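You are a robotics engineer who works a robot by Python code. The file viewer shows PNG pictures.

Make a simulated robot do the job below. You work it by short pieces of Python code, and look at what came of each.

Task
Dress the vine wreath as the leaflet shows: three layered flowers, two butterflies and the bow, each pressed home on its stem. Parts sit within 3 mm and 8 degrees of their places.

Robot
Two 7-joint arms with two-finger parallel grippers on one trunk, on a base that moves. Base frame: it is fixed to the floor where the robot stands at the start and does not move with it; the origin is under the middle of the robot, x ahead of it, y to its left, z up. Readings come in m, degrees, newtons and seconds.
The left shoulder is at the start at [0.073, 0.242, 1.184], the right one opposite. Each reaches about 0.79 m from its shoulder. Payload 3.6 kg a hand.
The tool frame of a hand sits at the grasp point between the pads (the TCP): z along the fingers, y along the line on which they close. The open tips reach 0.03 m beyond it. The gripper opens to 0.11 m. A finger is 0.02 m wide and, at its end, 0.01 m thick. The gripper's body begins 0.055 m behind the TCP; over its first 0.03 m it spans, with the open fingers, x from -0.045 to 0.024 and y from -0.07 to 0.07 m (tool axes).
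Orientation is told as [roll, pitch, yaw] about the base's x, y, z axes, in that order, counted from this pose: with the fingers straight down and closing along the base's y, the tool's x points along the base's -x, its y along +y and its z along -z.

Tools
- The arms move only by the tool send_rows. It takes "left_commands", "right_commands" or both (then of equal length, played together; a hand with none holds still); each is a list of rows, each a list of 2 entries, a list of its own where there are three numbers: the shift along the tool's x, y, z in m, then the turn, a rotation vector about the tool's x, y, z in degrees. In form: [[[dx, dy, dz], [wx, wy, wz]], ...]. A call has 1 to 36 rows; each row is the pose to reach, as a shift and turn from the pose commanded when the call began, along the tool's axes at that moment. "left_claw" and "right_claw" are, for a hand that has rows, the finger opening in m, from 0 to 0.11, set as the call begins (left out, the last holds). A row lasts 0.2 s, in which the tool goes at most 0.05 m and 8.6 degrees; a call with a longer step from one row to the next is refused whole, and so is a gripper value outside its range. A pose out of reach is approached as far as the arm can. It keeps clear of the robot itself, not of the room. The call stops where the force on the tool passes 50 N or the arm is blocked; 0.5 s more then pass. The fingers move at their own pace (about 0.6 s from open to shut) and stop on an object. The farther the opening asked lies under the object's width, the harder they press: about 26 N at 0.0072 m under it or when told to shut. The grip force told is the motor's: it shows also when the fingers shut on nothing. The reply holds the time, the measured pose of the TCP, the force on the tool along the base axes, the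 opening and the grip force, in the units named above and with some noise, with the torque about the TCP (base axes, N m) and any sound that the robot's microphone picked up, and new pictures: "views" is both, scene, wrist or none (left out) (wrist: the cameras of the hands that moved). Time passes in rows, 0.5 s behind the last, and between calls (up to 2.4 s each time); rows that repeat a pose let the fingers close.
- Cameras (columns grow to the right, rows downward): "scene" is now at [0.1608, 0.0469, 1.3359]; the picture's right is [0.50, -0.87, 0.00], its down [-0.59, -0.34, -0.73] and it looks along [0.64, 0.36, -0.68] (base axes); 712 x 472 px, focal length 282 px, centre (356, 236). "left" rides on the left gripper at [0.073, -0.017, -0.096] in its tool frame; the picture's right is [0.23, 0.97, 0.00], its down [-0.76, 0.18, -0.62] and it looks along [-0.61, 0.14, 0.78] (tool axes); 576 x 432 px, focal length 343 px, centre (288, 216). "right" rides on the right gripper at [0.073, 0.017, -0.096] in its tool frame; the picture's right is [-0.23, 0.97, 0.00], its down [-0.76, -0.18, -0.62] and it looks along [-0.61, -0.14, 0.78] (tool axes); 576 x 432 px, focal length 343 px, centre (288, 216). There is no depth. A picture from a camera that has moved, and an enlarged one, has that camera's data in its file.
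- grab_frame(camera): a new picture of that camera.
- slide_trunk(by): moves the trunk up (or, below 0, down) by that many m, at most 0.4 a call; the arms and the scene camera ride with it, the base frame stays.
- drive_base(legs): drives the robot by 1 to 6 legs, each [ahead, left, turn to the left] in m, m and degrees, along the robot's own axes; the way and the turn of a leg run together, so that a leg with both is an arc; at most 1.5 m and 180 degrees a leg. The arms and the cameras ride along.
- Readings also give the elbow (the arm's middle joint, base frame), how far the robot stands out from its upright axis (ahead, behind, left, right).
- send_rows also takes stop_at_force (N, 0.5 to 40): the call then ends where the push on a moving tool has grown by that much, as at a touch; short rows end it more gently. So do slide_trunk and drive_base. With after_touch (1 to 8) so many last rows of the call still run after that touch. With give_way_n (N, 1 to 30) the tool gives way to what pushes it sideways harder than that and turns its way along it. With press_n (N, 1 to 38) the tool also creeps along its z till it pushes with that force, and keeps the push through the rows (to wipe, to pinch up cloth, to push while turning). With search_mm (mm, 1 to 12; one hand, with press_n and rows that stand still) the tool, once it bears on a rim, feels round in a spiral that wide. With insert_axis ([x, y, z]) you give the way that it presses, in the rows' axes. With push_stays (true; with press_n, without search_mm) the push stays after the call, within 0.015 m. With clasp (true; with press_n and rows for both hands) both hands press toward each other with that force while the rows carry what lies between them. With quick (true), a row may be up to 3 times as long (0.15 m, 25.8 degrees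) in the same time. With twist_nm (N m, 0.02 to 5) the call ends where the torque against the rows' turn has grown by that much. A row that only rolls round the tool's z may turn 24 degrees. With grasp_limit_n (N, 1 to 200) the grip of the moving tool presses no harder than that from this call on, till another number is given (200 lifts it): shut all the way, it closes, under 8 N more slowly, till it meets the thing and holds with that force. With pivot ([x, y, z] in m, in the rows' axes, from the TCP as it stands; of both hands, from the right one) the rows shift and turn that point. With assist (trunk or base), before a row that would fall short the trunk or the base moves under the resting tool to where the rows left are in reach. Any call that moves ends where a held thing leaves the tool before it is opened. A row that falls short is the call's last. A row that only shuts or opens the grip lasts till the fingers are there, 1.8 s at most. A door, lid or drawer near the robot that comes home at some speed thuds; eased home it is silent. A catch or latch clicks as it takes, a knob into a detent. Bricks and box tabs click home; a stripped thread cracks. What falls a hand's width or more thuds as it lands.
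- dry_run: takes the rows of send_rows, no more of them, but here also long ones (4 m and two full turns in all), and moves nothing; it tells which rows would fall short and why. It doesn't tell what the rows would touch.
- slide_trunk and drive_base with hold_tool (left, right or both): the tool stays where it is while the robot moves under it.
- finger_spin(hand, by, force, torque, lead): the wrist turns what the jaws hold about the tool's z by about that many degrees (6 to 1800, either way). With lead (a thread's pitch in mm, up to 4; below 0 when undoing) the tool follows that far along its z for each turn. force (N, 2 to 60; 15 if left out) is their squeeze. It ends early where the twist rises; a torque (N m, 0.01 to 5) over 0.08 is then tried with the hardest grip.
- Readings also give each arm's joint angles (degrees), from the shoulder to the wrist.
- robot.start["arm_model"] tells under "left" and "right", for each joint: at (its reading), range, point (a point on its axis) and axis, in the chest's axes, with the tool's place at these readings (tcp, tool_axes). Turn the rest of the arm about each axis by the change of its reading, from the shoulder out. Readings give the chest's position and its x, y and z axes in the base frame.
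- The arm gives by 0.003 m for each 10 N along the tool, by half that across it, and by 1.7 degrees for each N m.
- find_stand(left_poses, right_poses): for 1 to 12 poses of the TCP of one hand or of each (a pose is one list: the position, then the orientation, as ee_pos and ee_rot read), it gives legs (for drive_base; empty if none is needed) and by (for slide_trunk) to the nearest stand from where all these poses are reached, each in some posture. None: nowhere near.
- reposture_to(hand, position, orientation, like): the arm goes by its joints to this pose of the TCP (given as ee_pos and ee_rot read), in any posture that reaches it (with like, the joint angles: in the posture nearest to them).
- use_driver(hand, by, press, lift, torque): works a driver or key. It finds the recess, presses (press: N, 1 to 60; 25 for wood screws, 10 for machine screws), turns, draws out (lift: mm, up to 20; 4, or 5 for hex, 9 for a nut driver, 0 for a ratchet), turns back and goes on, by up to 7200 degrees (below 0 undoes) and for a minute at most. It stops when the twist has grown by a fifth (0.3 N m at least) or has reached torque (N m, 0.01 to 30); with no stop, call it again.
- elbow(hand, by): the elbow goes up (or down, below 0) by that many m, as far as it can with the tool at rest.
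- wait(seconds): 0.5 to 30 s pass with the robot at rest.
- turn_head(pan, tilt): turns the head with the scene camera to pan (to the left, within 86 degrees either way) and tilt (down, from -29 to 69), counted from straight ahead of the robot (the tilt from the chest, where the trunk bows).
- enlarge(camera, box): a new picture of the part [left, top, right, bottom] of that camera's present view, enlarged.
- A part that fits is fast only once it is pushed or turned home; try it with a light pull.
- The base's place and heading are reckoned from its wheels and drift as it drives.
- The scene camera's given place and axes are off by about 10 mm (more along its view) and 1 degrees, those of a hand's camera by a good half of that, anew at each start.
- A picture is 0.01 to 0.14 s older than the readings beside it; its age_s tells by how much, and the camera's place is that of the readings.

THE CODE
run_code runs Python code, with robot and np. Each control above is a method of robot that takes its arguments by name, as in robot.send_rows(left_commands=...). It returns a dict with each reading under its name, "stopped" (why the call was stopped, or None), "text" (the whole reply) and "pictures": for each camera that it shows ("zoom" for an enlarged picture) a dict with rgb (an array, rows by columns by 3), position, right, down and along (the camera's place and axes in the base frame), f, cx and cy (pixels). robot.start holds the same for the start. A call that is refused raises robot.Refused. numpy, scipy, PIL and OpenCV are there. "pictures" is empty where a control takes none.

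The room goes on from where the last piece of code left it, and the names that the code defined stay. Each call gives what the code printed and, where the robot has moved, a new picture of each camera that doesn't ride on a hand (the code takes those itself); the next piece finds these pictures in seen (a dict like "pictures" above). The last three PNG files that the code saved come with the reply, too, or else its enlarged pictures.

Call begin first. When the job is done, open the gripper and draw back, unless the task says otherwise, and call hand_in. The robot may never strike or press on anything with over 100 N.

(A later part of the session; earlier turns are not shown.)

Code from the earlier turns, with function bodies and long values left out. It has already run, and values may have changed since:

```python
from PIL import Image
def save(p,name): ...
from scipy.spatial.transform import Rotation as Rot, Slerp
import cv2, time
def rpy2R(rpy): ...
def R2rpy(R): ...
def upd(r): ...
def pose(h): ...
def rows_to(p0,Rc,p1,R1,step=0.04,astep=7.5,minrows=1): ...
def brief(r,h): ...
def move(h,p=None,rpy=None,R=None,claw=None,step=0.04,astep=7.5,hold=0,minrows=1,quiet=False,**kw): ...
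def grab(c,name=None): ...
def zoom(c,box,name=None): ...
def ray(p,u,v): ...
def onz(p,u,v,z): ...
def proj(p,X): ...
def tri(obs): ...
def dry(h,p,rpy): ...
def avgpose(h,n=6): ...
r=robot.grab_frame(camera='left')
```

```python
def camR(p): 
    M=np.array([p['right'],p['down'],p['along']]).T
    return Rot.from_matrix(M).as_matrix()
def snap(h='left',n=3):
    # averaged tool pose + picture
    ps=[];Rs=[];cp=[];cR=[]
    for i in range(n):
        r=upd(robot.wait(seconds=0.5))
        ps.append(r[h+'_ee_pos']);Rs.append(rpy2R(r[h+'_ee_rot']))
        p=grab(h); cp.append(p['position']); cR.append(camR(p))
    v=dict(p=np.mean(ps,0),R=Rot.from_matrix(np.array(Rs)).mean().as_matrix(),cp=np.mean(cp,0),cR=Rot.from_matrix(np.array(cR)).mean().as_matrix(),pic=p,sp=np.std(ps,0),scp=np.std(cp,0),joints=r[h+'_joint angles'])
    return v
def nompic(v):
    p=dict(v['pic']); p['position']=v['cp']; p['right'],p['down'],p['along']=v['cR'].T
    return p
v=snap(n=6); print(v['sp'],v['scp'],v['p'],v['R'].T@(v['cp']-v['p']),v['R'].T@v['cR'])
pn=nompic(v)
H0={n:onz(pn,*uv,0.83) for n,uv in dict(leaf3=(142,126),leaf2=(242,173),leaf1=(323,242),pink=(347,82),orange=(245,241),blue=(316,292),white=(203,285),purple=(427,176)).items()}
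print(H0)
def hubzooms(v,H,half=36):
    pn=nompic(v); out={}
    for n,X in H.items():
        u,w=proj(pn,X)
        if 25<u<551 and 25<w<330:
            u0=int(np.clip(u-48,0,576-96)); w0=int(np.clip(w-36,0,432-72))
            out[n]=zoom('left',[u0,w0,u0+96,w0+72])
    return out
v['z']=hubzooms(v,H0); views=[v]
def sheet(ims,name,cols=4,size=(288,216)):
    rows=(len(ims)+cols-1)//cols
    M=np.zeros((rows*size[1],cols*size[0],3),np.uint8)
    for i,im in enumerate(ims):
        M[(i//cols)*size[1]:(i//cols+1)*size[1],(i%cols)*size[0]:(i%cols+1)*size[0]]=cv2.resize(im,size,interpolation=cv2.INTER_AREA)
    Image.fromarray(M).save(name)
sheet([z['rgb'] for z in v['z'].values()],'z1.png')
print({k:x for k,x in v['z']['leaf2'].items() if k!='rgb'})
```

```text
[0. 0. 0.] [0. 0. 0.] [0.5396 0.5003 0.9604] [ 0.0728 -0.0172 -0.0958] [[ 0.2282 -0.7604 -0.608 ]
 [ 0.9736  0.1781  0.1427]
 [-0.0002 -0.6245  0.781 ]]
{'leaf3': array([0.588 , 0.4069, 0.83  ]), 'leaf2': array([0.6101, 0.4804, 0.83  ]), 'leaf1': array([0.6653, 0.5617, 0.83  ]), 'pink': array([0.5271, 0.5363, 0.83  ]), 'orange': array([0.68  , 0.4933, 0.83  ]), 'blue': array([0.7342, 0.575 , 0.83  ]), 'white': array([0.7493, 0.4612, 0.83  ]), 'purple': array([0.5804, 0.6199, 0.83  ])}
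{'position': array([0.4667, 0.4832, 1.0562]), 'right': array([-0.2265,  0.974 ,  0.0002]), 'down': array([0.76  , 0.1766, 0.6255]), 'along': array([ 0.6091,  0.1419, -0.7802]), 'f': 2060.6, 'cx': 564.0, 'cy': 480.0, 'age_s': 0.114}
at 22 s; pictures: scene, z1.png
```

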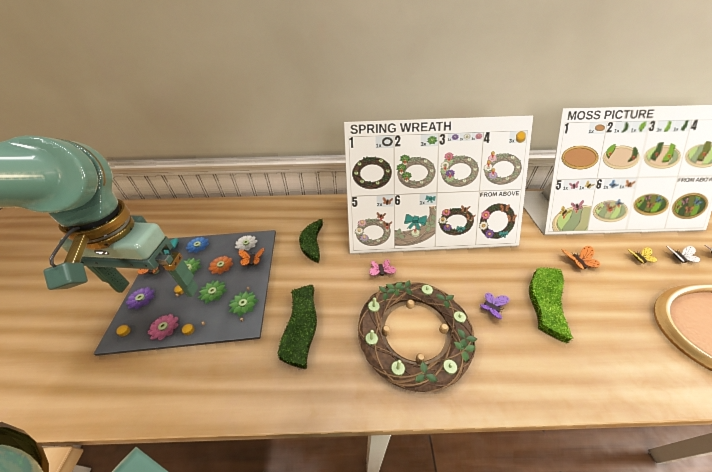

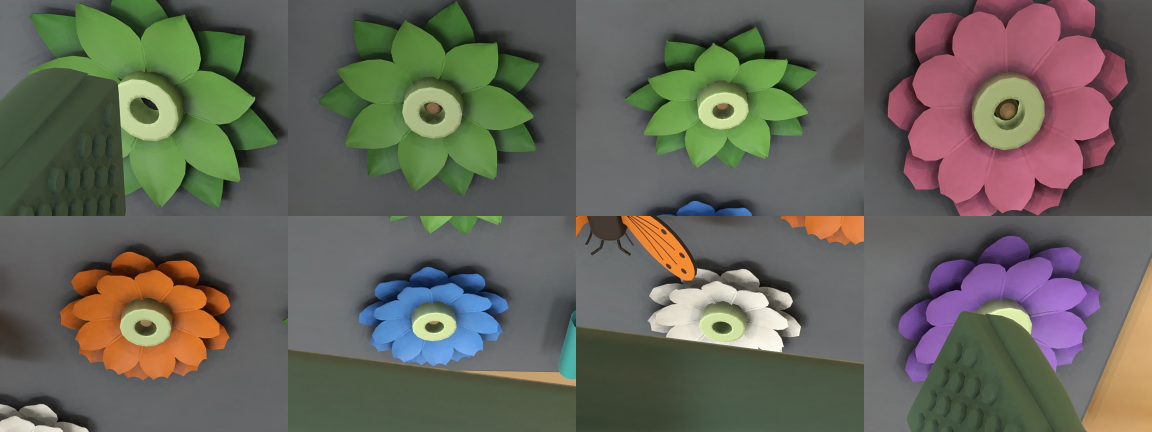

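```python
cal=[([0,0,45],[0.58,0.50,0.95]),([0,0,90],[0.62,0.48,0.95]),([0,0,0],[0.63,0.50,0.93]),([0,20,0],[0.60,0.52,0.93]),([0,-15,0],[0.54,0.52,0.92]),([0,0,-45],[0.59,0.55,0.94]),([0,0,-90],[0.63,0.57,0.95]),([0,0,0],[0.52,0.48,1.0])]
for rpy,pp in cal:
    r=move('left',pp,rpy,hold=1); print(r['left_joint angles'],r['left_elbow'],r['chest position'])
    v=snap(n=2); v['z']=hubzooms(v,H0); views.append(v)
sheet([v['pic']['rgb'] for v in views],'z1.png',cols=3,size=(432,324))
```

```text
left pos [0.5805, 0.4993, 0.9502] rot [0.0, 0.0, 45.1] F [-0.2, 0.1, -0.4] M [0.0, 0.0, 0.0] w 0.11 ff 0.1 stopped None t 23.5
[46.5, 104.4, -55.1, 123.2, 114.8, -83.4, 112.4] [0.3624, 0.6646, 1.2377] [0.1691, 0.1487, 1.1869]
left pos [0.6204, 0.4794, 0.949] rot [0.0, 0.1, 90.1] F [0.0, -0.2, 0.3] M [0.04, -0.04, 0.02] w 0.11 ff 0.0 stopped None t 26.4
[41.6, 94.7, -44.4, 116.3, 116.6, -93.3, 162.2] [0.3955, 0.6552, 1.1978] [0.1693, 0.1488, 1.1869]
left pos [0.628, 0.5008, 0.9295] rot [0.0, -0.1, -0.1] F [-0.5, 0.2, 0.1] M [0.0, 0.0, 0.01] w 0.11 ff 0.0 stopped None t 30.4
[40.7, 94.6, -47.2, 111.8, 114.1, -88.8, 65.8] [0.3981, 0.6569, 1.1962] [0.169, 0.1487, 1.1869]
left pos [0.6034, 0.5198, 0.9307] rot [-0.3, 20.3, -0.3] F [0.1, 0.5, 0.0] M [-0.01, 0.03, 0.02] w 0.11 ff 0.0 stopped None t 32.4
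[40.8, 88.1, -44.2, 100.3, 136.7, -117.7, 71.2] [0.4145, 0.6472, 1.1722] [0.1694, 0.1489, 1.1869]
left pos [0.5381, 0.5201, 0.9215] rot [0.1, -14.9, 0.3] F [-0.3, 1.4, 0.5] M [0.0, 0.02, -0.01] w 0.11 ff 0.1 stopped None t 35.1
[47.8, 117.8, -74.7, 137.0, 79.2, -50.9, 70.1] [0.3098, 0.6642, 1.2797] [0.17, 0.1485, 1.1843]
left pos [0.59, 0.5508, 0.9372] rot [0.3, 0.1, -44.9] F [-0.3, -1.2, 0.3] M [0.02, 0.03, 0.0] w 0.11 ff 0.1 stopped None t 38.0
[43.6, 107.8, -58.1, 115.7, 115.7, -76.2, 8.7] [0.3537, 0.6624, 1.2522] [0.1691, 0.1489, 1.1859]
left pos [0.6302, 0.5688, 0.9516] rot [0.0, -0.1, -90.4] F [0.3, 0.3, -0.2] M [0.01, -0.02, 0.0] w 0.11 ff 0.0 stopped None t 40.8
[47.2, 102.2, -55.2, 105.0, 120.5, -85.9, -39.6] [0.3707, 0.6636, 1.2273] [0.1693, 0.1489, 1.1859]
left pos [0.5209, 0.4803, 0.9996] rot [0.4, -0.1, 0.1] F [-0.4, 0.1, 0.3] M [-0.01, 0.0, -0.03] w 0.11 ff 0.0 stopped None t 45.1
[38.5, 120.5, -45.8, 137.8, 120.7, -74.7, 68.1] [0.3215, 0.6491, 1.3148] [0.1693, 0.1494, 1.1867]
at 46 s; pictures: scene, z1.png
```

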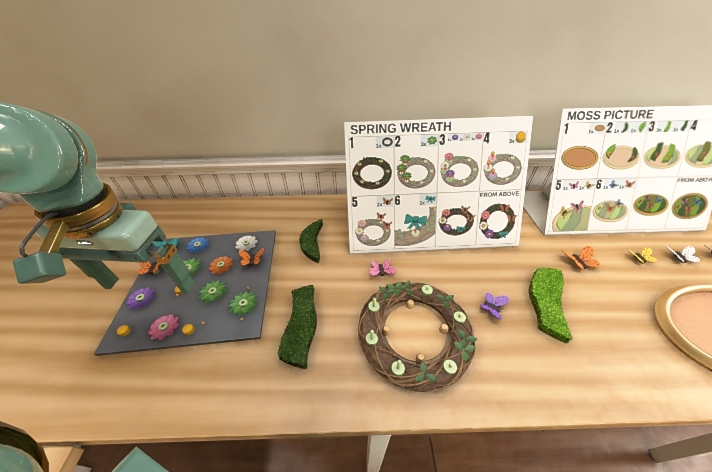

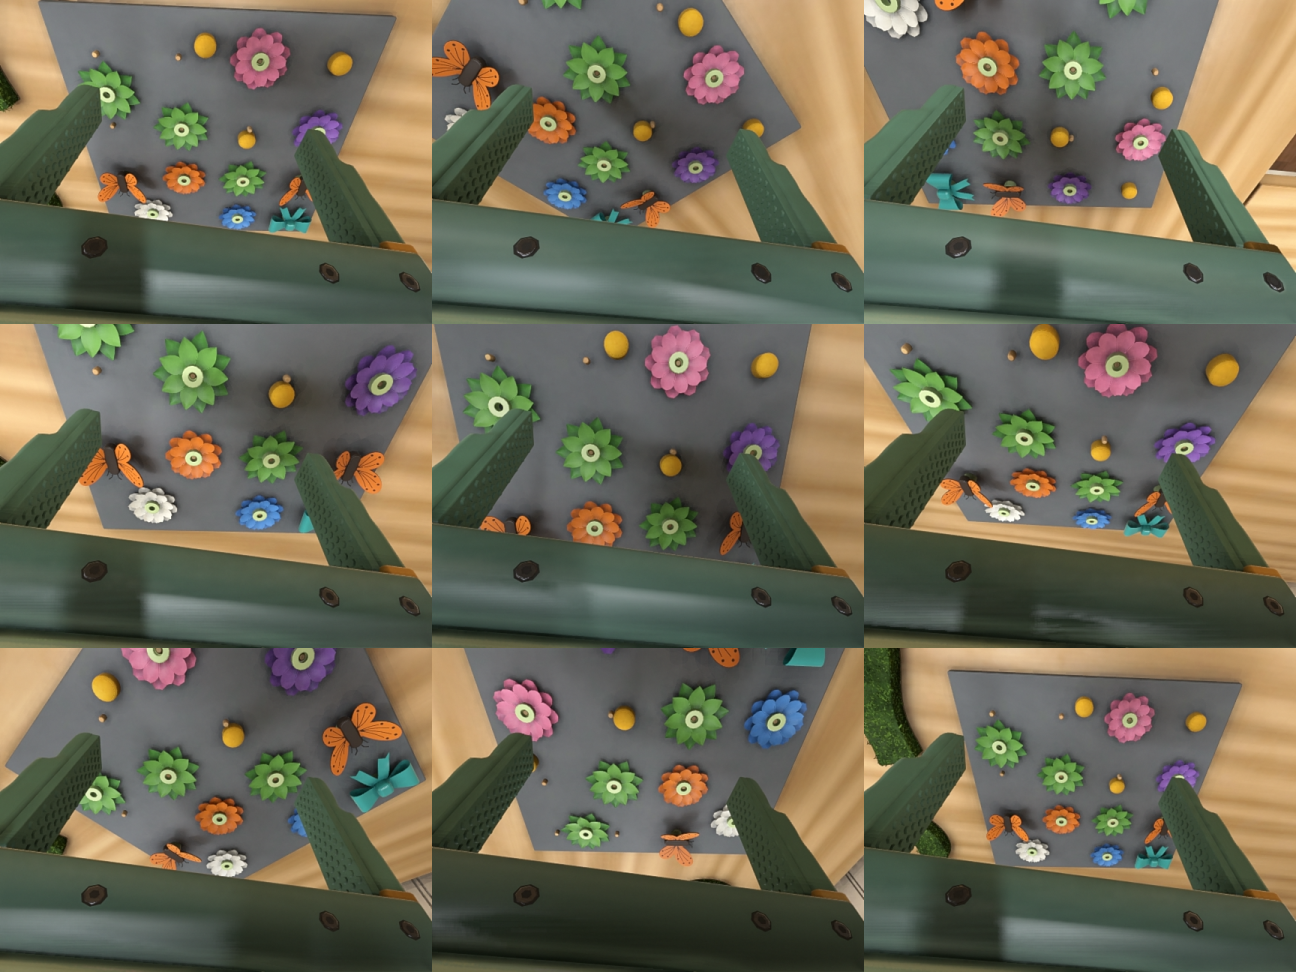

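```python
def ringfit(z,guess=None,dbg=None):
    im=cv2.GaussianBlur(z['rgb'],(0,0),1.2).astype(np.float32)
    R_,G_,B_=im[...,0],im[...,1],im[...,2]
    m=((G_>R_*1.03)&(G_<R_*1.27)&(B_<G_*0.84)&(B_>G_*0.55)&(G_>110)).astype(np.uint8)
    m=cv2.morphologyEx(m,cv2.MORPH_OPEN,np.ones((5,5),np.uint8))
    n,lab,st,cen=cv2.connectedComponentsWithStats(m)
    if guess is None: guess=np.array([288,216])
    c=[i for i in range(1,n) if st[i,4]>800]
    if not c: return None
    i=min(c,key=lambda i:np.linalg.norm(cen[i]-guess))
    col=np.median(im[(lab==i)&(G_>=np.percentile(G_[lab==i],40))],0)
    m2=((np.linalg.norm(im-col,axis=2)<20)&(cv2.dilate((lab==i).astype(np.uint8),np.ones((7,7),np.uint8))>0)).astype(np.uint8)
    m2=cv2.morphologyEx(m2,cv2.MORPH_OPEN,np.ones((3,3),np.uint8))
    cs,hi=cv2.findContours(m2,cv2.RETR_CCOMP,cv2.CHAIN_APPROX_NONE)
    if not cs: return None
    k=max(range(len(cs)),key=lambda k:cv2.contourArea(cs[k]))
    co=cs[k][:,0,:].astype(np.float32)
    if len(co)<20: return None
    e=cv2.fitEllipse(co)
    def res(e,co):
        (x,y),(a,b),t=e; t=np.radians(t); d=co-[x,y]
        q=np.c_[d@[np.cos(t),np.sin(t)]/(a/2),d@[-np.sin(t),np.cos(t)]/(b/2)]
        return np.std((np.linalg.norm(q,axis=1)-1)*(a+b)/4)
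    inn=[j for j in range(len(cs)) if hi[0][j][3]==k and len(cs[j])>30]
    ei=None
    if inn:
        ci=max([cs[j] for j in inn],key=cv2.contourArea)[:,0,:].astype(np.float32); ei=cv2.fitEllipse(ci)
    if dbg is not None:
        d=z['rgb'].copy(); cv2.ellipse(d,e,(255,0,0),1)
        if ei: cv2.ellipse(d,ei,(0,0,255),1)
        x,y=map(int,e[0]); x=np.clip(x,100,476); y=np.clip(y,100,332)
        dbg.append(d[y-100:y+100,x-100:x+100].copy())
    return dict(c=np.array(e[0])+0.5,e=e,res=res(e,co),ei=ei,ci=None if ei is None else np.array(ei[0])+0.5,co=co+0.5)
dbg=[];obs=[]
for i,v in enumerate(views):
    for n,z in v['z'].items():
        k=len(dbg)
        f=ringfit(z,proj(z,H0[n]),dbg)
        if f is None: continue
        good=f['res']<1.3 and f['ci'] is not None and np.linalg.norm(f['ci']-f['c'])<3
        cv2.putText(dbg[-1],f"{i}{n} {f['res']:.1f} {'OK' if good else ''}",(2,14),0,0.5,(255,255,255),1)
        if good: obs.append((i,n,(f['c'][0]-z['cx'])/z['f'],(f['c'][1]-z['cy'])/z['f'],max(f['e'][1])/z['f'],max(f['ei'][1])/z['f']))
sheet(dbg,'z1.png',cols=9,size=(160,160)); print(len(obs))
```

```text
43
at 46 s; pictures: z1.png
```

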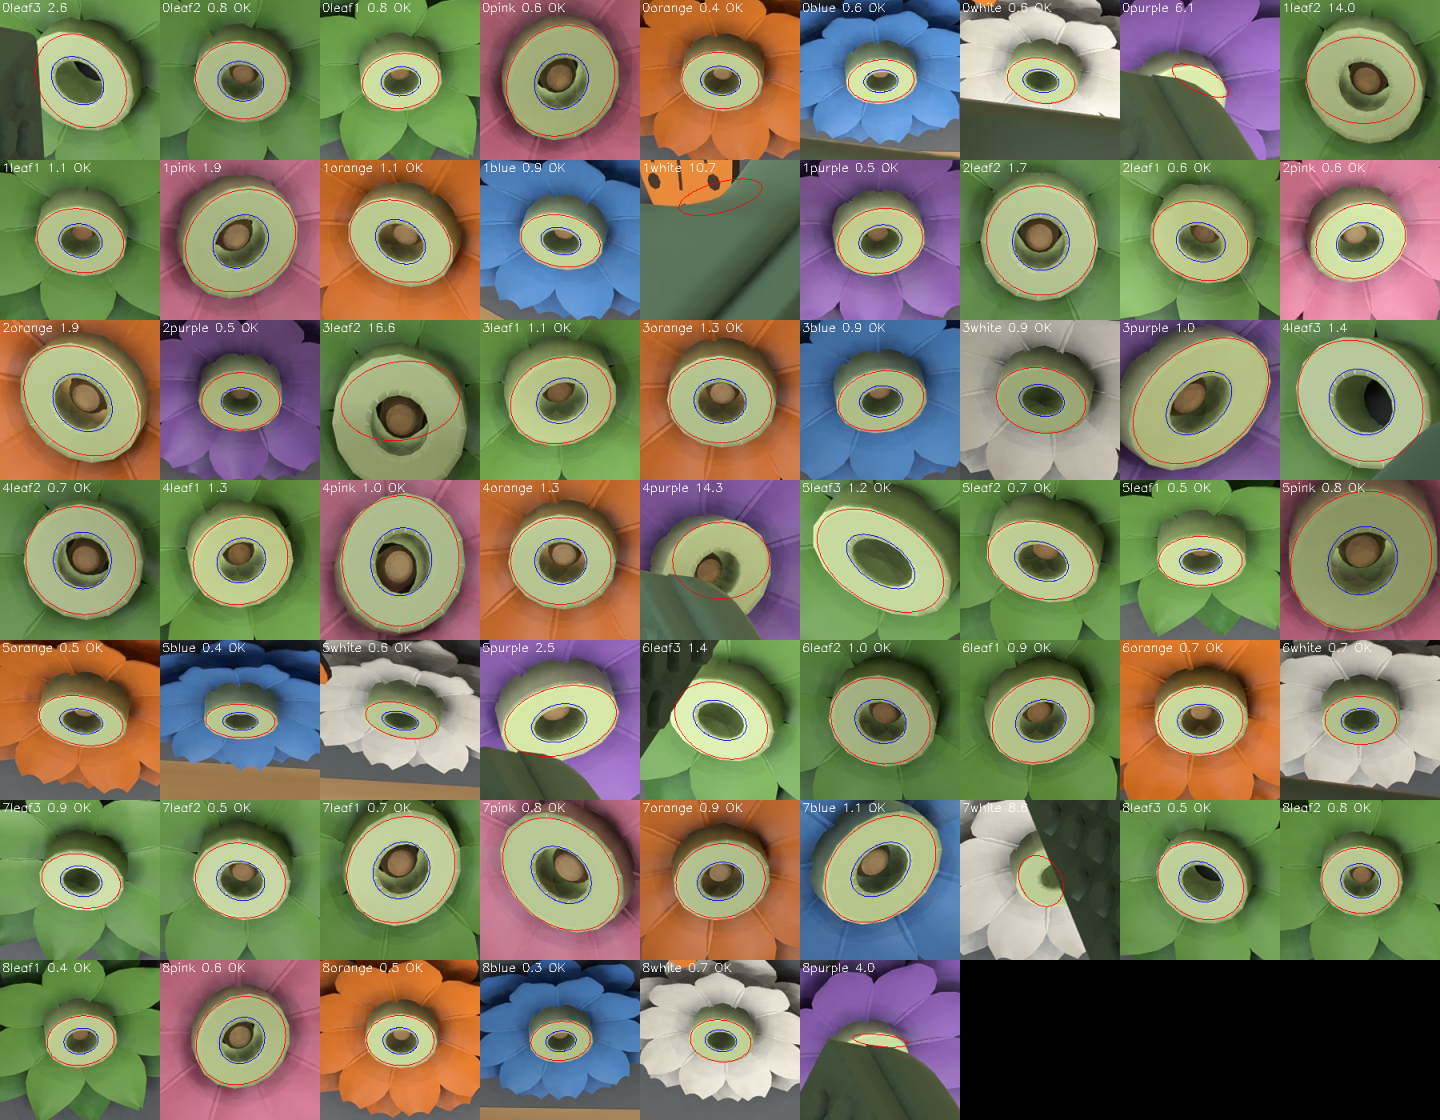

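```python
from scipy.optimize import least_squares
tn=np.mean([v['R'].T@(v['cp']-v['p']) for v in views],0)
Rn=Rot.from_matrix(np.array([v['R'].T@v['cR'] for v in views])).mean().as_matrix()
print(tn,Rn)
for v in views: # tool pose from camera data (more digits)
    v['R2']=v['cR']@Rn.T; v['p2']=v['cp']-v['R2']@tn
    print(np.round((v['p2']-v['p'])*1e3,2),np.round(Rot.from_matrix(v['R2']@v['R'].T).as_rotvec(degrees=True),3))
names=list(H0)
def resid(x,extra=False):
    dt=x[:3];dR=Rot.from_rotvec(x[3:6]).as_matrix();X=x[8:].reshape(-1,3);out=[]
    fs=1+(x[6] if extra else 0); k1=x[7] if extra else 0
    for i,n,a,b,_,_ in obs:
        v=views[i];Rc=v['R2']@Rn@dR;c=v['p2']+v['R2']@(tn+dt)
        q=Rc.T@(X[names.index(n)]-c); m=q[:2]/q[2]; m=m*fs*(1+k1*(m@m))
        out+=list((m-[a,b])*343.4)
    return np.array(out+[x[6]*1e-3,x[7]*1e-3])
x0=np.r_[np.zeros(8),np.array([H0[n] for n in names]).ravel()]
for ex in (False,True):
    sol=least_squares(resid,x0,args=(ex,),x_scale=1e-3)
    J=sol.jac;cov=np.linalg.pinv(J.T@J)*np.mean(sol.fun**2)
    print('rms',np.sqrt(np.mean(sol.fun**2)),'dt',sol.x[:3]*1e3,'dR',np.degrees(sol.x[3:6]),sol.x[6:8],'sd',np.sqrt(np.diag(cov))[:11]*1e3)
    for n,X in zip(names,sol.x[8:].reshape(-1,3)): print(n,X)
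    for i in range(len(views)):
        rr=np.array([sol.fun[2*k:2*k+2] for k,o in enumerate(obs) if o[0]==i]); print(i,len(rr),rr.mean(0),rr.std(0))
    if not ex: sol0=sol
```

```text
[ 0.0731 -0.0168 -0.0959] [[ 0.2277 -0.7615 -0.6069]
 [ 0.9737  0.178   0.1421]
 [-0.0002 -0.6233  0.782 ]]
[ 0.46 -0.3   0.01] [ 0.022 -0.087  0.029]
[-0.42 -1.39  0.53] [ 0.048 -0.02  -0.021]
[-1.21  1.13 -0.3 ] [-0.028 -0.029 -0.047]
[ 1.78 -0.17  0.08] [-0.022  0.033 -0.041]
[-2.26  0.12 -0.66] [ 0.008 -0.033  0.032]
[-0.13  0.92 -1.99] [-0.023 -0.09   0.025]
[ 0.51 -1.01  1.45] [ 0.183  0.061 -0.024]
[-0.5   0.23  0.07] [ 0.023  0.036 -0.04 ]
[-0.39 -0.23  1.46] [-0.023  0.002  0.08 ]
rms 0.4432753878880577 dt [-1.8348  5.3029  1.3289] dR [0.0231 0.0682 0.7045] [-0. -0.] sd [     0.4427      0.462       0.8206      1.5371      1.6121      2.2412
 443246.6546 443378.9196      0.3876      0.3846      0.6099]
leaf3 [0.5935 0.4099 0.8182]
leaf2 [0.6174 0.4862 0.8187]
leaf1 [0.6775 0.5719 0.8181]
pink [0.5314 0.5457 0.8186]
orange [0.6911 0.499  0.8178]
blue [0.7506 0.5852 0.8178]
white [0.7643 0.4655 0.8179]
purple [0.5913 0.6303 0.8191]
0 6 [-0.036 -0.335] [0.2144 0.323 ]
1 4 [0.9247 0.0584] [0.5632 0.2243]
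2 3 [-0.3436  0.3124] [0.2556 0.2214]
3 4 [-0.0074 -0.2892] [0.25   0.1693]
4 2 [0.3115 0.5015] [0.0291 0.1279]
5 7 [-0.7177  0.2391] [0.1078 0.2321]
6 4 [ 0.1489 -0.3318] [0.1887 0.2345]
7 6 [0.3238 0.0604] [0.3197 0.0867]
8 7 [-0.1211  0.0688] [0.4481 0.1592]
rms 0.43040505432712656 dt [-0.6482  5.1841  0.1522] dR [0.0006 0.0474 0.6563] [ 0.0088 -0.0066] sd [ 1.0516  0.512   1.4955  1.5245  1.57    2.2053  5.5372 10.0115  0.383
  0.406   0.6103]
leaf3 [0.5936 0.4097 0.8179]
leaf2 [0.6175 0.4862 0.8187]
leaf1 [0.6774 0.5719 0.818 ]
pink [0.5313 0.5457 0.8184]
orange [0.691  0.4991 0.8178]
blue [0.7507 0.5853 0.8173]
white [0.7639 0.4658 0.8179]
purple [0.5913 0.6299 0.8193]
0 6 [-0.0296 -0.3083] [0.2338 0.3978]
1 4 [0.8262 0.0044] [0.5406 0.2662]
2 3 [-0.3071  0.2926] [0.3213 0.2283]
3 4 [ 0.0774 -0.3428] [0.2614 0.1571]
4 2 [0.2864 0.6526] [0.0203 0.1036]
5 7 [-0.6962  0.2753] [0.2132 0.1559]
6 4 [ 0.1574 -0.3359] [0.2168 0.2609]
7 6 [0.2757 0.054 ] [0.3203 0.0918]
8 7 [-0.1198  0.0256] [0.2941 0.109 ]
at 46 s; pictures: none, as the robot has not moved
```

```python
for v,c in zip(views[1:],cal): print(c[1],v['p'],v['p2'],v['sp']*1e3,v['scp']*1e3)
for i in range(3):
    r=upd(robot.wait(seconds=0.5)); p=grab('left'); Rt=camR(p)@Rn.T
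    print(r['left_ee_pos'],r['left_ee_rot'],np.array(p['position'])-Rt@tn,R2rpy(Rt))
r=move('left',[0.60,0.50,0.96],[0,0,0])
for i in range(5):
    p=grab('left'); Rt=camR(p)@Rn.T
    print(r['left_ee_pos'],r['left_ee_rot'],np.array(p['position'])-Rt@tn,R2rpy(Rt),r['chest position'],r['left_joint angles'])
    r=upd(robot.wait(seconds=0.5))
```

```text
[0.58, 0.5, 0.95] [0.5806 0.4994 0.9502] [0.5802 0.498  0.9507] [0.   0.05 0.  ] [0.05 0.05 0.  ]
[0.62, 0.48, 0.95] [0.6198 0.4796 0.9495] [0.6185 0.4807 0.9492] [0.05 0.05 0.  ] [0.05 0.   0.  ]
[0.63, 0.5, 0.93] [0.6281 0.5009 0.9295] [0.6299 0.5007 0.9296] [0.05 0.   0.  ] [0.05 0.   0.  ]
[0.6, 0.52, 0.93] [0.6035 0.5195 0.9307] [0.6012 0.5196 0.93  ] [0. 0. 0.] [0. 0. 0.]
[0.54, 0.52, 0.92] [0.5382 0.52   0.921 ] [0.538  0.5209 0.919 ] [0.05 0.   0.  ] [0.   0.   0.05]
[0.59, 0.55, 0.94] [0.5899 0.5507 0.9372] [0.5904 0.5497 0.9386] [0.   0.   0.05] [0.   0.05 0.  ]
[0.63, 0.57, 0.95] [0.6299 0.569  0.9515] [0.6294 0.5692 0.9516] [0.05 0.   0.  ] [0.05 0.   0.  ]
[0.52, 0.48, 1.0] [0.5196 0.4802 1.    ] [0.5192 0.48   1.0014] [0.   0.   0.05] [0.   0.05 0.  ]
[0.5196, 0.4802, 1.0] [0.3, -0.1, 0.1] [0.5192 0.48   1.0014] [ 0.2779 -0.0511  0.1703]
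[0.5196, 0.4802, 1.0] [0.3, -0.1, 0.1] [0.5192 0.48   1.0014] [ 0.2747 -0.05    0.1703]
[0.5196, 0.4802, 1.0] [0.3, -0.1, 0.1] [0.5192 0.48   1.0014] [ 0.2729 -0.0478  0.1729]
left pos [0.601, 0.5, 0.9601] rot [-0.2, 0.1, 0.1] F [1.2, -0.7, 0.6] M [0.01, 0.0, -0.03] w 0.11 ff 0.2 stopped None t 49.3
[0.601, 0.5, 0.9601] [-0.2, 0.1, 0.1] [0.6017 0.4985 0.9598] [-0.2131  0.0361  0.0767] [0.1689, 0.1494, 1.1872] [32.1, 104.0, -40.2, 118.8, 118.1, -83.0, 65.2]
[0.6009, 0.5001, 0.9603] [-0.2, 0.0, 0.1] [0.6016 0.4986 0.9599] [-0.208   0.035   0.0817] [0.1689, 0.1494, 1.1872] [32.1, 104.0, -40.2, 118.8, 118.1, -83.0, 65.2]
[0.6009, 0.5001, 0.9603] [-0.2, 0.0, 0.1] [0.6016 0.4986 0.9599] [-0.2049  0.027   0.0836] [0.1689, 0.1494, 1.1872] [32.1, 104.1, -40.2, 118.8, 118.1, -83.0, 65.2]
[0.6009, 0.5001, 0.9603] [-0.2, 0.0, 0.1] [0.6016 0.4986 0.9599] [-0.2071  0.031   0.0817] [0.1689, 0.1494, 1.1872] [32.1, 104.0, -40.2, 118.8, 118.1, -83.0, 65.2]
[0.6009, 0.5001, 0.9603] [-0.2, 0.0, 0.1] [0.6016 0.4986 0.9599] [-0.2071  0.0288  0.0813] [0.1689, 0.1494, 1.1872] [32.1, 104.0, -40.2, 118.8, 118.1, -83.0, 65.2]
at 52 s; pictures: scene
```

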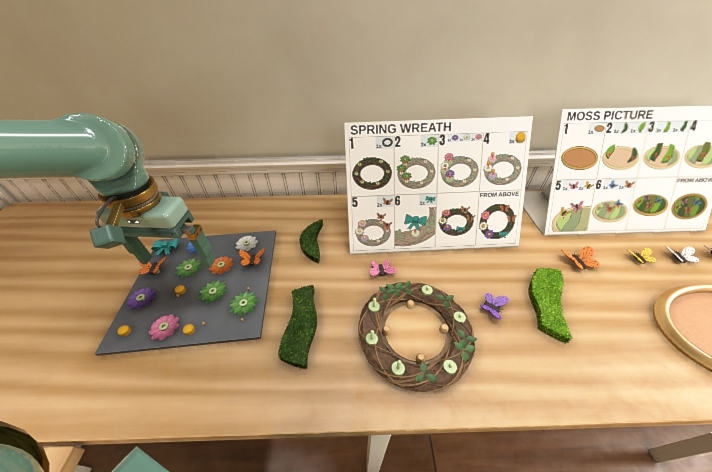

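```python
def resid2(x,pk,Rk):
    dt=x[:3];dR=Rot.from_rotvec(x[3:6]).as_matrix();X=x[6:].reshape(-1,3);out=[]
    for i,n,a,b,_,_ in obs:
        v=views[i];Rc=v[Rk]@Rn@dR;c=pk(v)+v[Rk]@(tn+dt)
        q=Rc.T@(X[names.index(n)]-c); m=q[:2]/q[2]
        out+=list((m-[a,b])*343.4)
    return np.array(out)
x0=np.r_[np.zeros(6),np.array([H0[n] for n in names]).ravel()]
for w in (-0.5,0,0.25,0.5,0.75,1,1.5):
  for Rk in ('R','R2'):
    sol=least_squares(resid2,x0,args=(lambda v:v['p']*(1-w)+w*v['p2'],Rk),x_scale=1e-3)
    print(w,Rk,'rms',np.sqrt(np.mean(sol.fun**2)),'dt',sol.x[:3]*1e3,'dR',np.degrees(sol.x[3:6]),sol.x[6:9])
```

```text
-0.5 R rms 0.9849524102721445 dt [-3.4675  3.7563  9.7442] dR [-0.7695  0.1504  1.8288] [0.5933 0.4123 0.8181]
-0.5 R2 rms 1.0749889146785154 dt [-3.7329  4.0335  9.6016] dR [-0.7537  0.1006  1.9652] [0.5931 0.4126 0.8186]
0 R rms 0.5455140648653944 dt [-2.9219  4.2064  7.3032] dR [-0.5262  0.1331  1.3963] [0.5935 0.4115 0.818 ]
0 R2 rms 0.636128200254822 dt [-3.2111  4.483   7.2536] dR [-0.5139  0.0839  1.531 ] [0.5933 0.4119 0.8185]
0.25 R rms 0.35642689741284794 dt [-2.6057  4.4214  5.9267] dR [-0.3972  0.1266  1.1852] [0.5935 0.411  0.818 ]
0.25 R2 rms 0.44364672940894373 dt [-2.9062  4.6977  5.9223] dR [-0.3865  0.0777  1.319 ] [0.5934 0.4114 0.8184]
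0.5 R rms 0.24953700851104701 dt [-2.2627  4.6298  4.4495] dR [-0.2635  0.1217  0.9777] [0.5936 0.4106 0.8179]
0.5 R2 rms 0.3100266727304799 dt [-2.5741  4.9059  4.4893] dR [-0.2544  0.073   1.1106] [0.5934 0.411  0.8183]
0.75 R rms 0.3154408236400447 dt [-1.8945  4.8316  2.8741] dR [-0.1254  0.1183  0.7737] [0.5936 0.4101 0.8179]
0.75 R2 rms 0.31436052726391644 dt [-2.2164  5.1076  2.9574] dR [-0.1178  0.0698  0.9058] [0.5935 0.4105 0.8183]
1 R rms 0.4845890817238557 dt [-1.5028  5.027   1.2032] dR [0.0169 0.1165 0.5733] [0.5936 0.4095 0.8178]
1 R2 rms 0.44840012909780125 dt [-1.8348  5.3029  1.3289] dR [0.0231 0.0682 0.7045] [0.5935 0.4099 0.8182]
1.5 R rms 0.8851734838594941 dt [-0.6554  5.399  -2.4156] dR [0.3132 0.1181 0.1831] [0.5936 0.4083 0.8178]
1.5 R2 rms 0.8294793686988653 dt [-1.0063  5.6748 -2.2076] dR [0.3169 0.07   0.3127] [0.5935 0.4088 0.8182]
at 52 s; pictures: none, as the robot has not moved
```

```python
for v in views:
    v['pm']=(v['p']+v['p2'])/2; v['Rm']=Rot.from_matrix(np.array([v['R'],v['R'],v['R2']])).mean().as_matrix()
def BA(views,obs,names,X0,sig_px=0.08,sp=0.0005,sr=np.radians(0.05)):
    nv=len(views);nn=len(names)
    def f(x):
        dt=x[:3];dR=Rot.from_rotvec(x[3:6]).as_matrix();X=x[6:6+3*nn].reshape(-1,3);D=x[6+3*nn:].reshape(-1,6);out=[]
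        Rs=[Rot.from_rotvec(D[i,3:]).as_matrix()@v['Rm'] for i,v in enumerate(views)]
        for o in obs:
            i,n,a,b=o[:4]
            Rc=Rs[i]@Rn@dR;c=views[i]['pm']+D[i,:3]+Rs[i]@(tn+dt)
            q=Rc.T@(X[names.index(n)]-c); m=q[:2]/q[2]
            out+=list((m-[a,b])*343.4/sig_px)
        return np.r_[out,(D[:,:3]/sp).ravel(),(D[:,3:]/sr).ravel(),dt/0.006,x[3:6]/0.012]
    sol=least_squares(f,np.r_[np.zeros(6),np.array([X0[n] for n in names]).ravel(),np.zeros(6*nv)],x_scale=1e-3,loss='soft_l1',f_scale=2)
    cov=np.linalg.pinv(sol.jac.T@sol.jac); sd=np.sqrt(np.diag(cov))
    print('px rms',np.sqrt(np.mean(sol.fun[:2*len(obs)]**2))*sig_px,'dt',sol.x[:3]*1e3,sd[:3]*1e3,'dR',np.degrees(sol.x[3:6]),np.degrees(sd[3:6]))
    D=sol.x[6+3*nn:].reshape(-1,6)
    print('pose corr rms',D[:,:3].std(0)*1e3,np.degrees(D[:,3:].std(0)))
    return sol.x[:3],Rot.from_rotvec(sol.x[3:6]).as_matrix(),dict(zip(names,sol.x[6:6+3*nn].reshape(-1,3))),D
dt,dR,H,D=BA(views,obs,names,H0)
TC=tn+dt; RC=Rn@dR
for n in H: print(n,H[n])
def calpic(p,pt,Rt):
    q=dict(p); q['position']=pt+Rt@TC; q['right'],q['down'],q['along']=(Rt@RC).T; return q
for v,d in zip(views,D):
    v['pb']=v['pm']+d[:3]; v['Rb']=Rot.from_rotvec(d[3:]).as_matrix()@v['Rm']; v['cal']=calpic(v['pic'],v['pb'],v['Rb'])
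dd=[]
for i,n,a,b,do,di in obs:
    z=views[i]['z'][n]; f=ringfit(z,proj(z,H0[n])); zc=calpic(z,views[i]['pb'],views[i]['Rb'])
    Q=np.array([onz(zc,u,w,H[n][2]) for u,w in f['co'][::5]])
    ro=np.linalg.norm(Q[:,:2]-H[n][:2],axis=1).mean()
    dd.append((2*ro,2*ro*di/do))
print(np.mean(dd,0),np.std(dd,0))
print(dry('left',[0.50,0.46,0.87],[0,-35,0]))
```

```text
px rms 0.03398545998096568 dt [-1.6794  5.1368  2.6769] [0.6399 0.5772 1.5185] dR [-0.1371 -0.      0.8603] [0.0563 0.1433 0.1713]
pose corr rms [0.2565 0.2553 0.3954] [0.0118 0.0173 0.0202]
leaf3 [0.5935 0.4094 0.8176]
leaf2 [0.6179 0.4857 0.8177]
leaf1 [0.6777 0.5714 0.8176]
pink [0.5321 0.5455 0.8177]
orange [0.6907 0.4987 0.8176]
blue [0.7505 0.5844 0.8176]
white [0.764  0.4646 0.8175]
purple [0.592  0.6317 0.8172]
[0.0149 0.0077] [0.0002 0.0002]
left hand would fall short: row 1 (row 1: joint 4 at its end (1 is at the shoulder); short by 0.05 m and 12.0 degrees; the last pose is in reach with the trunk moved by 0.05 m; with assist the robot looks for a place from which the rows are in reach)
at 52 s; pictures: scene
```

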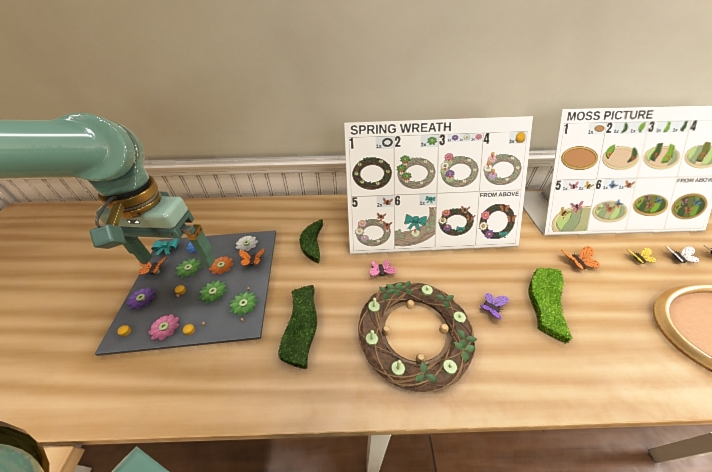

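```python
def zc(i,n): return calpic(views[i]['z'][n],views[i]['pb'],views[i]['Rb'])
sheet([views[i]['z']['leaf1']['rgb'] for i in (0,5,2,7)],'z1.png',cols=2,size=(576,432))
sheet([views[i]['z']['blue']['rgb'] for i in (0,5,3,7)],'z2.png',cols=2,size=(576,432))
```

```text
at 52 s; pictures: z1.png, z2.png
```

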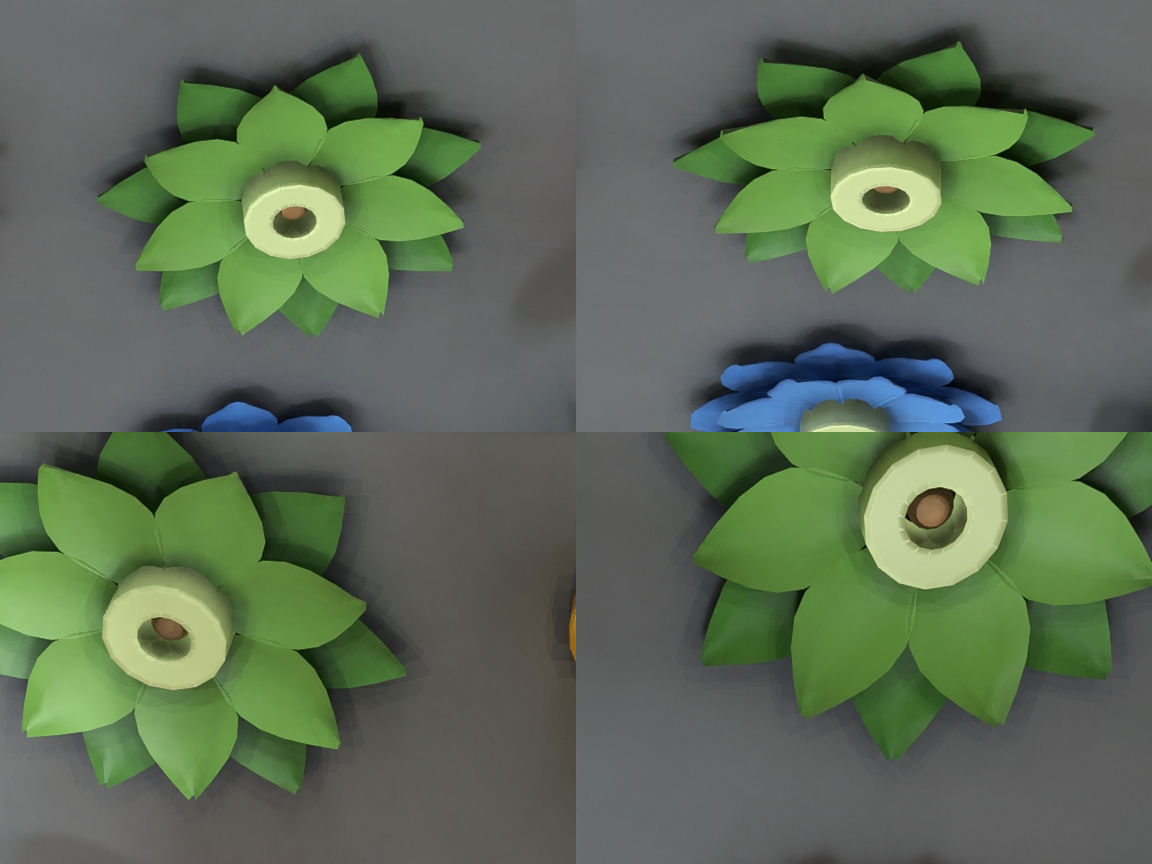

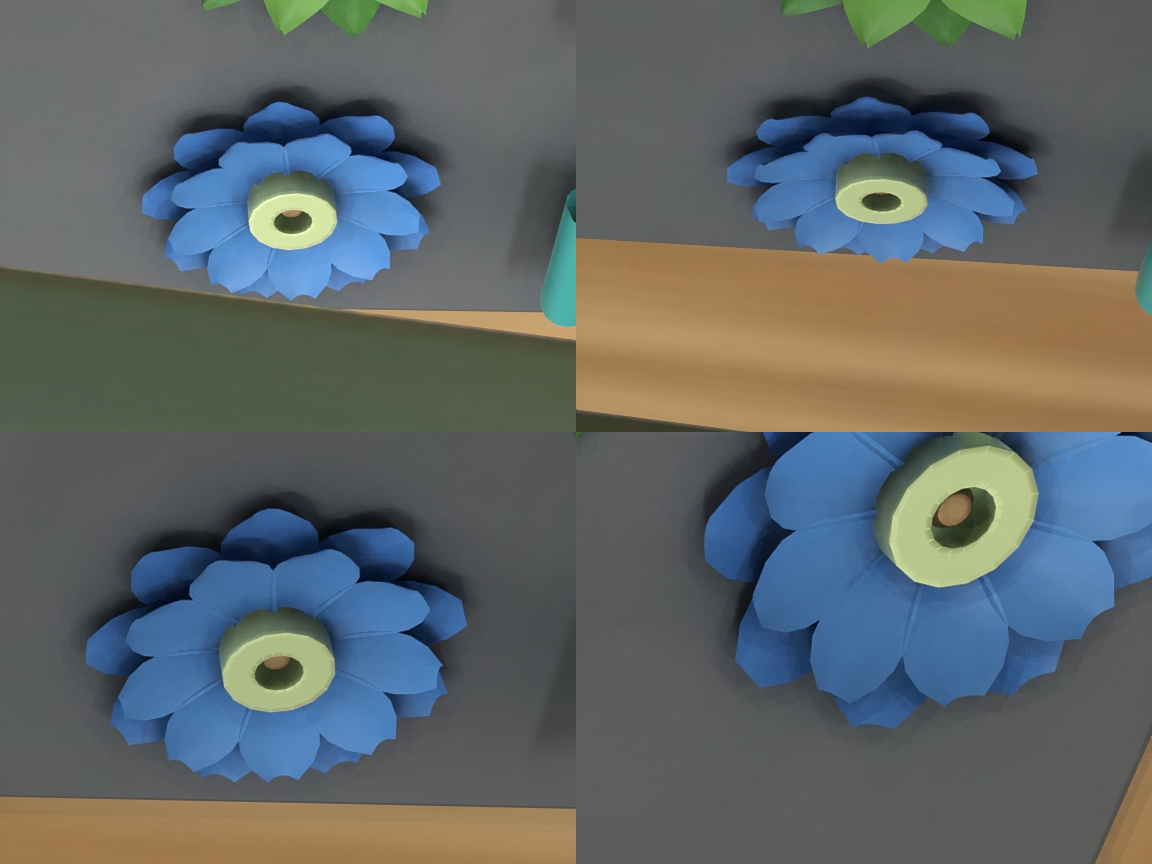

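```python
def circfit(p,uvs,c):
    def f(x):
        Q=np.array([onz(p,u,v,x[0]) for u,v in uvs]); return np.linalg.norm(Q[:,:2]-c[:2],axis=1)-x[1]
    s=least_squares(f,[0.815,0.02],x_scale=1e-3); return s.x,s.fun*1e3
print('leaf upper',circfit(zc(0,'leaf1'),[(276,87),(421,120),(464,226),(382,316),(241,334),(136,268),(146,159)],H['leaf1']))
print('leaf lower',circfit(zc(0,'leaf1'),[(359,55),(480,145),(452,270),(316,336),(161,308),(98,199),(181,82)],H['leaf1']))
o=432
print('fl upper',circfit(zc(3,'blue'),[(212,564-o),(342,557-o),(425,598-o),(441,672-o),(391,738-o),(291,778-o),(180,762-o),(122,712-o),(132,630-o)],H['blue']))
print('fl lower',circfit(zc(3,'blue'),[(274,509-o),(407,535-o),(465,610-o),(435,705-o),(235,781-o),(116,738-o),(86,655-o),(140,560-o)],H['blue']))
# petal root at hub (near side)
def rootz(p,u,v,c,r):
    s=least_squares(lambda z:np.linalg.norm(onz(p,u,v,z[0])[:2]-c[:2])-r,[0.812],x_scale=1e-3); return s.x
print('root leaf',rootz(zc(5,'leaf1'),886-576,136,H['leaf1'],0.008),'flower',rootz(zc(5,'blue'),882-576,152,H['blue'],0.008))
print('tray corner',tri([(views[0]['cal'],527,22),(views[8]['cal'],(1241-864)*4/3,(683-648)*4/3),(views[1]['cal'],(801-432)*4/3,128*4/3)]))
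```

```text
leaf upper (array([0.817, 0.027]), array([ 0.2298,  0.0716,  0.1539,  0.1921, -0.0828, -0.2363, -0.3283]))
leaf lower (array([0.8134, 0.031 ]), array([ 0.153 , -0.0344,  0.1864,  0.0328, -0.087 , -0.2663,  0.0155]))
fl upper (array([0.8173, 0.023 ]), array([ 0.3   , -0.428 ,  0.4302,  0.3247, -0.0169,  0.0671, -0.3861,
        0.0573, -0.3484]))
fl lower (array([0.8138, 0.0273]), array([ 0.1155,  0.1225,  0.0058, -0.2244, -0.0025,  0.4578, -0.4299,
       -0.0448]))
root leaf [0.8124] flower [0.8124]
tray corner (array([0.4747, 0.6486, 0.8074]), [array([0.6, 0.3]), array([0.6, 1.3]), array([ 0.3, -1.8])])
at 52 s; pictures: none, as the robot has not moved
```

```python
def claw(h,w,n=4,**kw):
    r=upd(robot.send_rows(**{h+'_commands':[[[0,0,0],[0,0,0]]]*n,h+'_claw':w},**kw)); return r
fz={}
for w in (0.05,0.016,0.0):
    r=claw('left',w); brief(r,'left')
    fz[w]=(r['left_grip_width'],grab('left'),zoom('left',[192,90,384,234]))
sheet([fz[w][1]['rgb'] for w in fz]+[fz[w][2]['rgb'] for w in fz],'z1.png',cols=3,size=(576,432))
pt,Rt=pose('left')
sc=grab('scene'); u,v=proj(sc,pt); zoom('scene',[u-60,v-40,u+60,v+40],'z2.png')
```

```text
left pos [0.6006, 0.4998, 0.9605] rot [-0.2, 0.1, 0.1] F [0.1, 1.0, -0.5] M [-0.01, 0.01, -0.01] w 0.0497 ff 0.0 stopped None t 53.2
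left pos [0.6009, 0.4997, 0.96] rot [-0.2, 0.1, 0.1] F [0.1, 0.1, -0.1] M [0.0, -0.01, 0.01] w 0.0158 ff 0.1 stopped None t 54.4
left pos [0.6012, 0.4997, 0.9606] rot [-0.2, 0.1, 0.1] F [0.3, 0.3, 1.1] M [0.01, -0.03, -0.02] w 0.0 ff 20.5 stopped None t 55.6
at 56 s; pictures: scene, z1.png, z2.png
```

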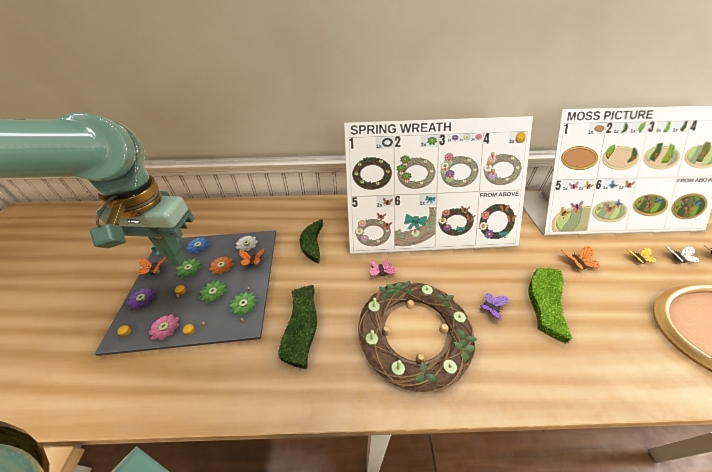

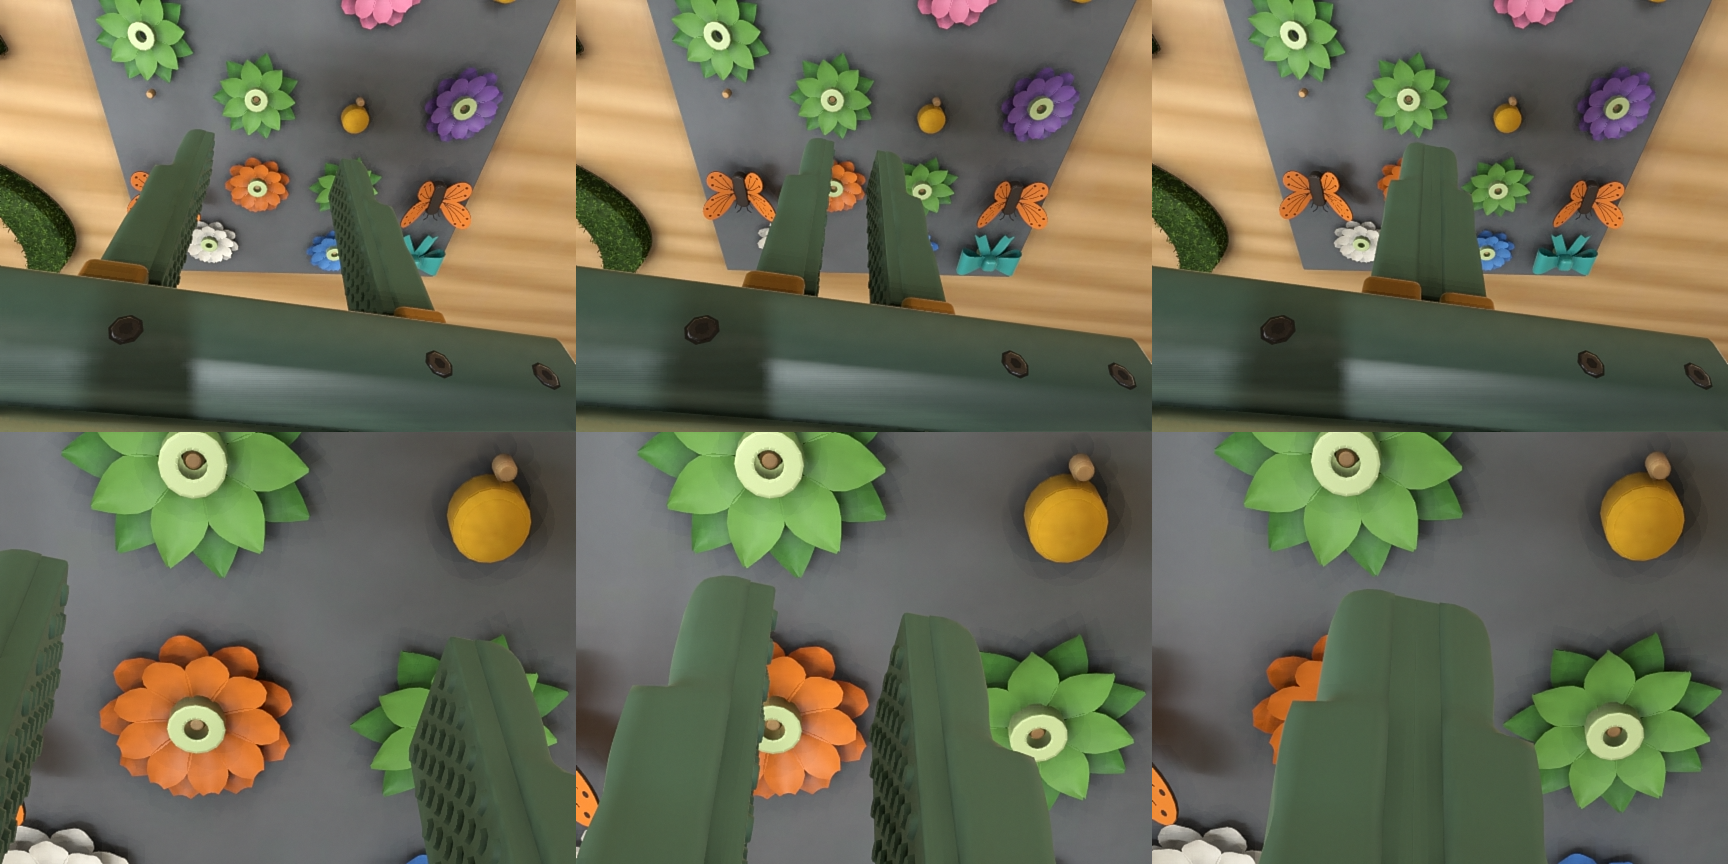

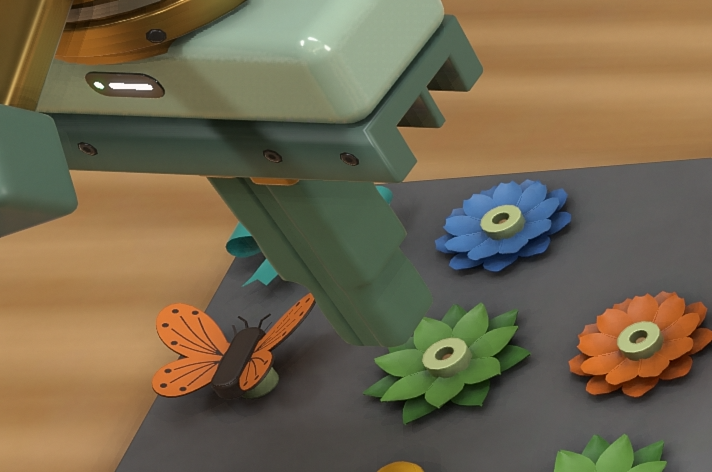

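```python
def toolpic(p): return calpic(p,np.zeros(3),np.eye(3))
def trackpt(obs):
    # obs: (pic,u,v,dy) : point = X + [0,dy,0]
    A=np.zeros((3,3));b=np.zeros(3)
    for p,u,v,dy in obs:
        o,d=ray(toolpic(p),u,v);o=o-[0,dy,0];M=np.eye(3)-np.outer(d,d);A+=M;b+=M@o
    X=np.linalg.solve(A,b)
    return X*1e3,[np.round(proj(toolpic(p),X+[0,dy,0])-[u,v],1) for p,u,v,dy in obs]
r=claw('left',0.11); print(r['left_grip_width'])
zA=zoom('left',[80,90,176,162]); zB=zoom('left',[370,160,466,232])
r=claw('left',0.016); w16=r['left_grip_width']; print(w16)
zC=zoom('left',[230,130,326,202])
r=claw('left',0.06); w60=r['left_grip_width']; print(w60)
zD=zoom('left',[150,110,246,182]); zE=zoom('left',[310,150,406,222])
sheet([z['rgb'] for z in (zA,zB,zC,zD,zE)],'z1.png',cols=3,size=(576,432))
```

```text
0.1094
0.0156
0.0601
at 61 s; pictures: scene, z1.png
```

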